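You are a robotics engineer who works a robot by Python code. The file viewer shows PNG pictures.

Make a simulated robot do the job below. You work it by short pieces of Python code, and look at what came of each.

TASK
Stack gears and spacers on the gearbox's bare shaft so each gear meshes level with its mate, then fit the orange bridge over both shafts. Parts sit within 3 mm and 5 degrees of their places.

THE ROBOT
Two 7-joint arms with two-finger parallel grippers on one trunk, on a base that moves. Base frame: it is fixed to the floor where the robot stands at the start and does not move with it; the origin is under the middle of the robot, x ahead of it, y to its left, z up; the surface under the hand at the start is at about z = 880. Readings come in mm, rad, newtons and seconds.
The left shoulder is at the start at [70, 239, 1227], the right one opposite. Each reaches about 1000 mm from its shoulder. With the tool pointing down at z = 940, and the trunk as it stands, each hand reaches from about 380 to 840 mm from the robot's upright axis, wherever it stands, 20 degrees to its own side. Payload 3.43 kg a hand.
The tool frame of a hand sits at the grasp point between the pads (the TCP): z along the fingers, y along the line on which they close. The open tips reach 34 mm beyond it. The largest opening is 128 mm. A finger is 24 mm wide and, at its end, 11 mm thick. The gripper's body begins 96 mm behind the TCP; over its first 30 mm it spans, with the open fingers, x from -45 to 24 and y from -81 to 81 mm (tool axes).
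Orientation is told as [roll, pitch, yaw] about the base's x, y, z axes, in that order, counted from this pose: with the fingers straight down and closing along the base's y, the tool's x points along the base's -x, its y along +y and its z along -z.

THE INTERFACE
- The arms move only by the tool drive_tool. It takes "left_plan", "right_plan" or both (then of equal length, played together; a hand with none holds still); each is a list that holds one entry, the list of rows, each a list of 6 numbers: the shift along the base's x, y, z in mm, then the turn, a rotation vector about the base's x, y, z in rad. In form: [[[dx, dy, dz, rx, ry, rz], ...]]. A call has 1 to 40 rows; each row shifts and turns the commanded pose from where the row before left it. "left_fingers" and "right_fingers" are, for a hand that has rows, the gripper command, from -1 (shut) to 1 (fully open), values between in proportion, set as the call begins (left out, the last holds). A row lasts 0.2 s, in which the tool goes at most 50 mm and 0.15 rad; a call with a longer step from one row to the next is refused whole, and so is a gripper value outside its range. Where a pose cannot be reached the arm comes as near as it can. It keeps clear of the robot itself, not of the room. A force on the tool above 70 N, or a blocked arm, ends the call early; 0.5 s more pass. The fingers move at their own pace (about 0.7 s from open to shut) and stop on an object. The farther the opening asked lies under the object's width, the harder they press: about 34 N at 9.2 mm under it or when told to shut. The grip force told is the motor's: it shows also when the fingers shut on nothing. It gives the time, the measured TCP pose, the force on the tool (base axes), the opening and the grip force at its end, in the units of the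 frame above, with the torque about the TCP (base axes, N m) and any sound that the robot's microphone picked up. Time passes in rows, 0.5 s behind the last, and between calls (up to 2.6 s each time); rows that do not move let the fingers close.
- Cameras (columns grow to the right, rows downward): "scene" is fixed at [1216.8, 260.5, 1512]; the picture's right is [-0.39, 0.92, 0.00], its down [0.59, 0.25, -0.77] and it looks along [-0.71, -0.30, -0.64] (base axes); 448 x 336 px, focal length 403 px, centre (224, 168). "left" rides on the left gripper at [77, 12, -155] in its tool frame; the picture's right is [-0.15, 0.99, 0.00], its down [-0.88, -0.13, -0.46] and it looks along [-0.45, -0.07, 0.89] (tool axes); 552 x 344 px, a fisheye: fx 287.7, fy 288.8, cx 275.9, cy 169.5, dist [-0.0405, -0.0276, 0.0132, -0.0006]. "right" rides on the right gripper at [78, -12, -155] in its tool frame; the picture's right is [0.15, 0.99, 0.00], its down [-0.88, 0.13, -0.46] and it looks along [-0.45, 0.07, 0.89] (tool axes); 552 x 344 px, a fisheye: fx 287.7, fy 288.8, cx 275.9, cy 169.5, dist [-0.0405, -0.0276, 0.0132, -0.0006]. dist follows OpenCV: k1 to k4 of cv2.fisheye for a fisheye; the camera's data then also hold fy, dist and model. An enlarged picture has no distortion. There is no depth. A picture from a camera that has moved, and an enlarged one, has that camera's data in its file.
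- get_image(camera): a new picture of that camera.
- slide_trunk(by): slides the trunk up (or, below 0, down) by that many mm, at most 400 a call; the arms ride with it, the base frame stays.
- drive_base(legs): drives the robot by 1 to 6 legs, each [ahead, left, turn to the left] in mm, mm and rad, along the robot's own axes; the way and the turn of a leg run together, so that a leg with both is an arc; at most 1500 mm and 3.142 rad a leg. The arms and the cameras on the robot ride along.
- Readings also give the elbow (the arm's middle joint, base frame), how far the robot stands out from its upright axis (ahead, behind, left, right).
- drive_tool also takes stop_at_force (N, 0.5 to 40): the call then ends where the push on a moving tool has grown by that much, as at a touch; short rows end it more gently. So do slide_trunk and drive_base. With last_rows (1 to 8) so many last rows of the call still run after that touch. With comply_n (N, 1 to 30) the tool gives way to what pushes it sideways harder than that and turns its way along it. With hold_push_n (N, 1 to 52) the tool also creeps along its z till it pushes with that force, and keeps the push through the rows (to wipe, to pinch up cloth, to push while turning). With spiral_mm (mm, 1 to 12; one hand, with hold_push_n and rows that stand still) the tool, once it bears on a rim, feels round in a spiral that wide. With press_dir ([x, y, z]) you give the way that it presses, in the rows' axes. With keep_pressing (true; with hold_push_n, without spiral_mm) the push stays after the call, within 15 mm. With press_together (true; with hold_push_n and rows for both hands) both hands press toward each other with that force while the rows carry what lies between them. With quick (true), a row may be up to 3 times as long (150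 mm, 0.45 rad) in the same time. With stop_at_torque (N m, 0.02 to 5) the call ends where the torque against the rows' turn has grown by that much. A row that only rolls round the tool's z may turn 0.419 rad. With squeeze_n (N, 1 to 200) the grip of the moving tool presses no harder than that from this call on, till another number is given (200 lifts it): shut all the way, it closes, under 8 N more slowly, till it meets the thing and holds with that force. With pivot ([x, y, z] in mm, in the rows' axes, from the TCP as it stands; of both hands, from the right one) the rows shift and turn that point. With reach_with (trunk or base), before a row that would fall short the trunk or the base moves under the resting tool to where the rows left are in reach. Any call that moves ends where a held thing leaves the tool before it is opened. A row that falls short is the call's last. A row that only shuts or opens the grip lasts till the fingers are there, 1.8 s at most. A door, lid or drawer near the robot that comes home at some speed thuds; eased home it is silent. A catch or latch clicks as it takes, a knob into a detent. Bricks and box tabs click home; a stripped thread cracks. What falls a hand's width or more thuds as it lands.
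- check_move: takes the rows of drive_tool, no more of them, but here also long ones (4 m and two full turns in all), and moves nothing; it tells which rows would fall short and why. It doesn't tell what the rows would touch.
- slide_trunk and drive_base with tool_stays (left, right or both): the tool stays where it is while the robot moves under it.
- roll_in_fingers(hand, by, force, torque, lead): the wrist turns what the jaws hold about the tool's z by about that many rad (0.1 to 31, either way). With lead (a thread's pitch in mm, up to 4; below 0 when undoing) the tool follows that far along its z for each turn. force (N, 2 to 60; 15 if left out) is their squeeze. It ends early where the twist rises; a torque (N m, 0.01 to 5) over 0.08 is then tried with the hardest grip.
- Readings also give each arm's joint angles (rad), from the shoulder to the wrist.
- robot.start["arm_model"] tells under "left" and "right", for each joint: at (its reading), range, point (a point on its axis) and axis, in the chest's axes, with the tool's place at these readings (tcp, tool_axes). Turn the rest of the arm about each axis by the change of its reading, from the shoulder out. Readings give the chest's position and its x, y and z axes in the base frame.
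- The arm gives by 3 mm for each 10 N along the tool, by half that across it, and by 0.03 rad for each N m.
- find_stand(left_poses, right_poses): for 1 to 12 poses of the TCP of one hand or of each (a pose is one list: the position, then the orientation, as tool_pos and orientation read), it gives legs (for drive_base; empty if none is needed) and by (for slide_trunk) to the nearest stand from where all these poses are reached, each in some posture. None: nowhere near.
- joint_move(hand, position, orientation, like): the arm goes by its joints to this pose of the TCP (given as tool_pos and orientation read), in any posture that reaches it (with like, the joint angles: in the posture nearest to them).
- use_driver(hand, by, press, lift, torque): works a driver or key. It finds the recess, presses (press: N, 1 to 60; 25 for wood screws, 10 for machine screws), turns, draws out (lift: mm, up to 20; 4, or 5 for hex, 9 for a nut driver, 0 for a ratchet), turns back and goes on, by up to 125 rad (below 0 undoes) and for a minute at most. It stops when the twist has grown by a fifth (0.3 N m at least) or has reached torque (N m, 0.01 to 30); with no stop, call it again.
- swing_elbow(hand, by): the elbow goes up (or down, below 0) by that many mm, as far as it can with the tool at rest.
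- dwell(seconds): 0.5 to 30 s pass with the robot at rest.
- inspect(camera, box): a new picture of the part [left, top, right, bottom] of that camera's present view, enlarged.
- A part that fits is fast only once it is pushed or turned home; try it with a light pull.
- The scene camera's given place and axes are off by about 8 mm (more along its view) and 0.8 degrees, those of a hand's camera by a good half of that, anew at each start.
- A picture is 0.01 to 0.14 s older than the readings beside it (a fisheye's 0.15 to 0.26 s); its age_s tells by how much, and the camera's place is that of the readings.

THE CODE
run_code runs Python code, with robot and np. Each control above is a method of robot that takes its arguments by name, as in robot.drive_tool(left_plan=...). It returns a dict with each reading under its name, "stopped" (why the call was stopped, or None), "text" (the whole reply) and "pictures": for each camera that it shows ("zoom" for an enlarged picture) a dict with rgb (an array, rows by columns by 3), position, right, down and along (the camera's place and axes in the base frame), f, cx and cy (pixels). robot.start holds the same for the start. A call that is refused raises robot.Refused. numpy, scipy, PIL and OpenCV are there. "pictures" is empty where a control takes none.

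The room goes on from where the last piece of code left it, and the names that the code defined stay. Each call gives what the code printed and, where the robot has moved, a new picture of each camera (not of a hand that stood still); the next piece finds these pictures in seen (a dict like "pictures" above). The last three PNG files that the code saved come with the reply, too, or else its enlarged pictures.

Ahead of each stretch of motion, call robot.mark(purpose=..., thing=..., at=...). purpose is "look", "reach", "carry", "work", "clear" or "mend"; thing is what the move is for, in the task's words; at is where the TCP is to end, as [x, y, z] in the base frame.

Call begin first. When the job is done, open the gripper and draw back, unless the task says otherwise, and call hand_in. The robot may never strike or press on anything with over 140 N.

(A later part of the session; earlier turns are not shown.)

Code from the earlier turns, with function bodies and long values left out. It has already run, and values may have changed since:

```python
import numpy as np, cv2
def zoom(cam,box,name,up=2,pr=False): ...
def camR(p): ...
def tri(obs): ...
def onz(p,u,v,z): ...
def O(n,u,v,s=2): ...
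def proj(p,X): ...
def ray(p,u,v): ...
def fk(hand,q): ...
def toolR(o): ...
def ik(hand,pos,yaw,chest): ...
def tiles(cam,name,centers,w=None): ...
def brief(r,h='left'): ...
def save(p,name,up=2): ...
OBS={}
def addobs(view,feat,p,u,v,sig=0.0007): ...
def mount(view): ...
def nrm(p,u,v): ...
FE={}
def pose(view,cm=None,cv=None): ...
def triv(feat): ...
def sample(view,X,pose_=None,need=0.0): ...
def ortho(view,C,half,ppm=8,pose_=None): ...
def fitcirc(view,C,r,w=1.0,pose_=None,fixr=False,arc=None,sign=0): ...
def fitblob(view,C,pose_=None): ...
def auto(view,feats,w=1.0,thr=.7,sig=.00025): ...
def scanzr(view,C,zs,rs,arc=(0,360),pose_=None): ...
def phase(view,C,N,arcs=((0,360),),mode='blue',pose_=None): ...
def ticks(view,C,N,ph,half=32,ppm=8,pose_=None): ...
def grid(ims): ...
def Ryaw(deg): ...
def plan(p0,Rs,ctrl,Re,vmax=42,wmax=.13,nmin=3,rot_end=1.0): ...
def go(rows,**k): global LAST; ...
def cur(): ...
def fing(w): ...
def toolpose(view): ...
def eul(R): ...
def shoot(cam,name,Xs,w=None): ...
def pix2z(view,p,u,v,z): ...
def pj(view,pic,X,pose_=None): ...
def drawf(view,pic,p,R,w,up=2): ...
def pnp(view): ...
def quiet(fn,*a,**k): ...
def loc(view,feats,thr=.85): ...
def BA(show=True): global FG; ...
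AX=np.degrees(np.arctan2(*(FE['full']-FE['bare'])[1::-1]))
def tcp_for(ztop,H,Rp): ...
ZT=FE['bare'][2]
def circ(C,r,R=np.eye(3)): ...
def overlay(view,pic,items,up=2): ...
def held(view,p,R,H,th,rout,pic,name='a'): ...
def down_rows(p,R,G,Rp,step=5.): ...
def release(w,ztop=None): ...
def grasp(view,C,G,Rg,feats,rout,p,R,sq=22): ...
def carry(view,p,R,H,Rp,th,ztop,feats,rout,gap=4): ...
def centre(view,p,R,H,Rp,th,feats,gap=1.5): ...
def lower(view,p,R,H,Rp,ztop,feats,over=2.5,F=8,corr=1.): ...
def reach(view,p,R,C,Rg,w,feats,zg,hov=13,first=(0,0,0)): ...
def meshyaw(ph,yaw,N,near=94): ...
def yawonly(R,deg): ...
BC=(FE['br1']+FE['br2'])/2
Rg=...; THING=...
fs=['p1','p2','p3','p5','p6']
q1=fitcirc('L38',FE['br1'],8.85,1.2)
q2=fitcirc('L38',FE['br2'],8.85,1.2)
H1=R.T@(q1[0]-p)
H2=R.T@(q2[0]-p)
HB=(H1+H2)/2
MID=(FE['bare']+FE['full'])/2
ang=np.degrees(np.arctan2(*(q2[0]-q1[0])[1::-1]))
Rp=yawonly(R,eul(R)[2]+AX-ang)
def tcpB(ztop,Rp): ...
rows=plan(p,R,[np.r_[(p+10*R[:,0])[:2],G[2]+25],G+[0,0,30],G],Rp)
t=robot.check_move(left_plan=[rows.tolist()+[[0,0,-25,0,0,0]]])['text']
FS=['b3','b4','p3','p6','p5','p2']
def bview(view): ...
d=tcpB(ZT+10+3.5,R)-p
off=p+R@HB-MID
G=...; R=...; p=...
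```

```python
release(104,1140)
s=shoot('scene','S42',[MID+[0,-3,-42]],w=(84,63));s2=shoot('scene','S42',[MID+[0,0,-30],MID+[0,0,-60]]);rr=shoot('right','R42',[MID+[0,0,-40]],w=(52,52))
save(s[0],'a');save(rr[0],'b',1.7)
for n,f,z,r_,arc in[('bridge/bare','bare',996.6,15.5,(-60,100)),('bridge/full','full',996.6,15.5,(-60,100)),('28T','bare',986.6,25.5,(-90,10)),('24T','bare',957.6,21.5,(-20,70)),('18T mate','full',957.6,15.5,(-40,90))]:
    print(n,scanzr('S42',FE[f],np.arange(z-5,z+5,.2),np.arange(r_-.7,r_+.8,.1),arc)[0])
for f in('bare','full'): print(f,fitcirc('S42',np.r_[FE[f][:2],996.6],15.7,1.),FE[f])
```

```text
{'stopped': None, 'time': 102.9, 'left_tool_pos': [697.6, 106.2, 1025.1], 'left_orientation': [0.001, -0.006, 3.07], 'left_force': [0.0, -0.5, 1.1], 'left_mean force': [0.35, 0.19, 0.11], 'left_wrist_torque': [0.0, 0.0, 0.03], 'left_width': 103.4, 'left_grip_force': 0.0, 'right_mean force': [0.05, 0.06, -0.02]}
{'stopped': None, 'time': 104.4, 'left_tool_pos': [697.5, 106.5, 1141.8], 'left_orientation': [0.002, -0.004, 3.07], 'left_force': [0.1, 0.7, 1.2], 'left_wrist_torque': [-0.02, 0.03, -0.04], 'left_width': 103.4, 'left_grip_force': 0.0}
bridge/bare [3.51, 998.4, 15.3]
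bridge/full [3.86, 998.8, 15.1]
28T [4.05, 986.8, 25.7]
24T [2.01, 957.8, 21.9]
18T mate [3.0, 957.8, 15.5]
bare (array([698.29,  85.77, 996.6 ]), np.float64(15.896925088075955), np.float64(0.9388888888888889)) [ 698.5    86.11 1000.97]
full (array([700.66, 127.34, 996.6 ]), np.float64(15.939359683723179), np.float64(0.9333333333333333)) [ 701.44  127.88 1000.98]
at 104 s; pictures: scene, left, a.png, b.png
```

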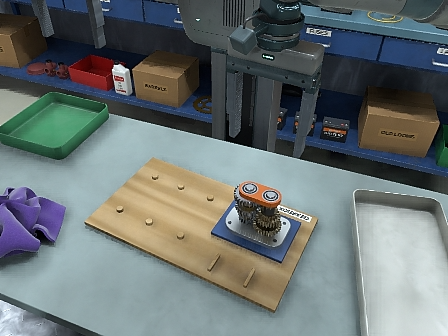

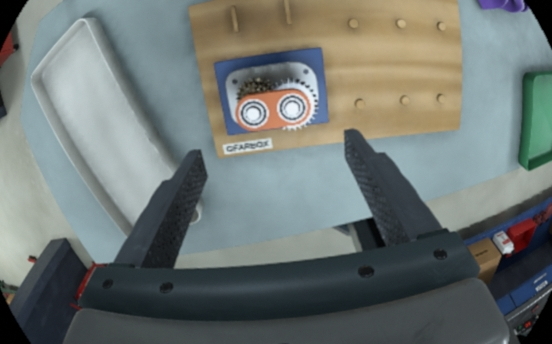

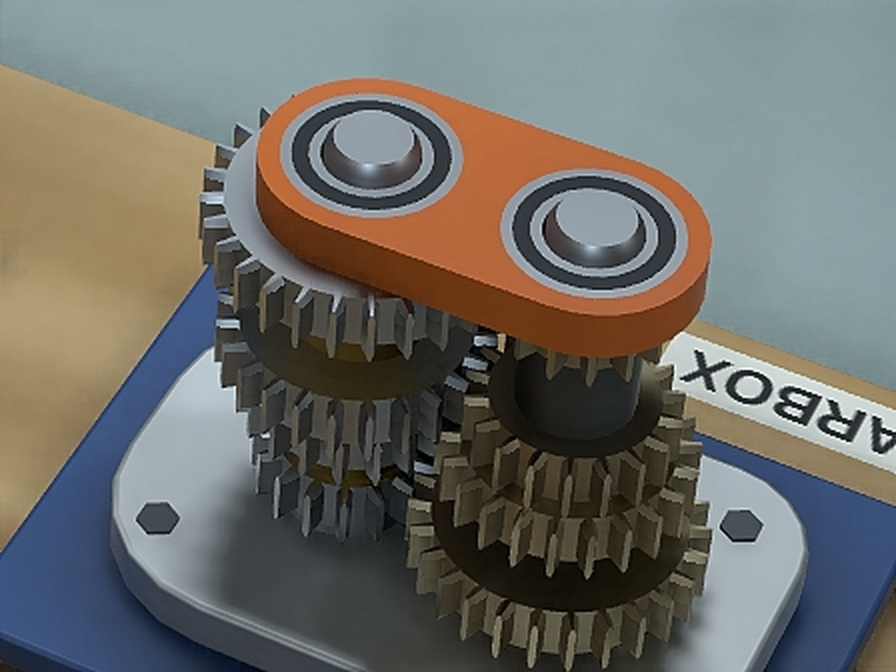

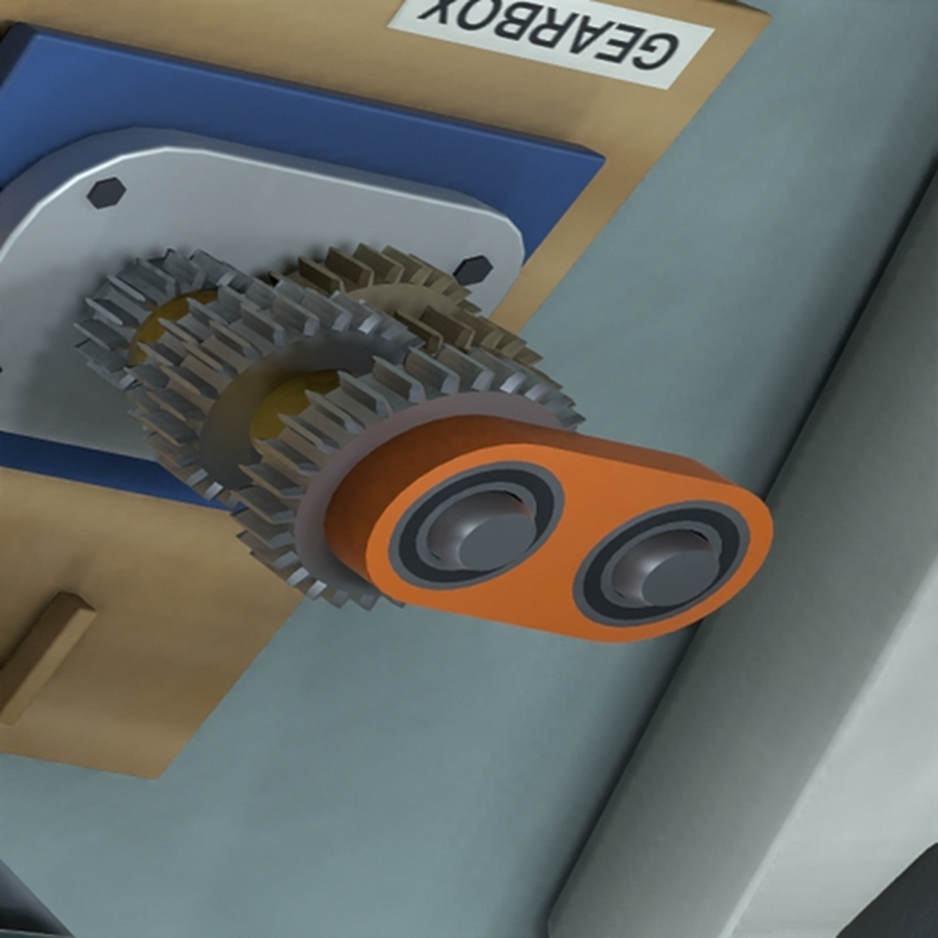

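```python
l=shoot('left','L42',[MID,FE['b3'],FE['p3'],FE['p6'],FE['p5'],FE['p2']]);loc('L42',FS+['bare','full'],thr=.7)
for f in('bare','full'):
    for v in('S42','L42'):
        q=fitcirc(v,np.r_[FE[f][:2],996.6],15.95,.7);o,Rc=pose(v);c=(q[0]-o)@Rc;OBS[(v,'end'+f)]=(c[0]/c[2],c[1]/c[2],.0003)
    print(f,'bearing top minus shaft top',triv('end'+f)-FE[f],'(seated: 0,0,-4.4)')
save(l[0],'a',1.3)
```

```text
L42 tool [ 698.87  106.49 1139.36] [  0.07  -0.12 175.89] dv [-0.78  1.64 -1.49  1.24  1.17 -0.03] {'b3': 0.03, 'b4': 0.33, 'p3': 0.11, 'p6': 0.1, 'p5': 0.04, 'p2': 0.06, 'bare': 0.07, 'full': 0.12}
bare bearing top minus shaft top [-0.33 -0.34 -4.46] (seated: 0,0,-4.4)
full bearing top minus shaft top [-0.14 -0.3  -3.69] (seated: 0,0,-4.4)
at 104 s; pictures: a.png
```

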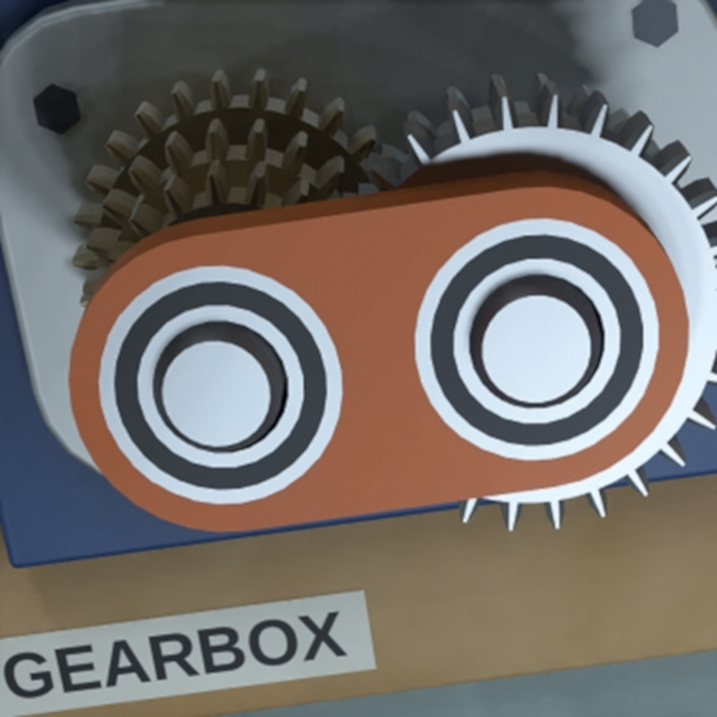

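Request:
hand_in()

```text
Handed in.
```

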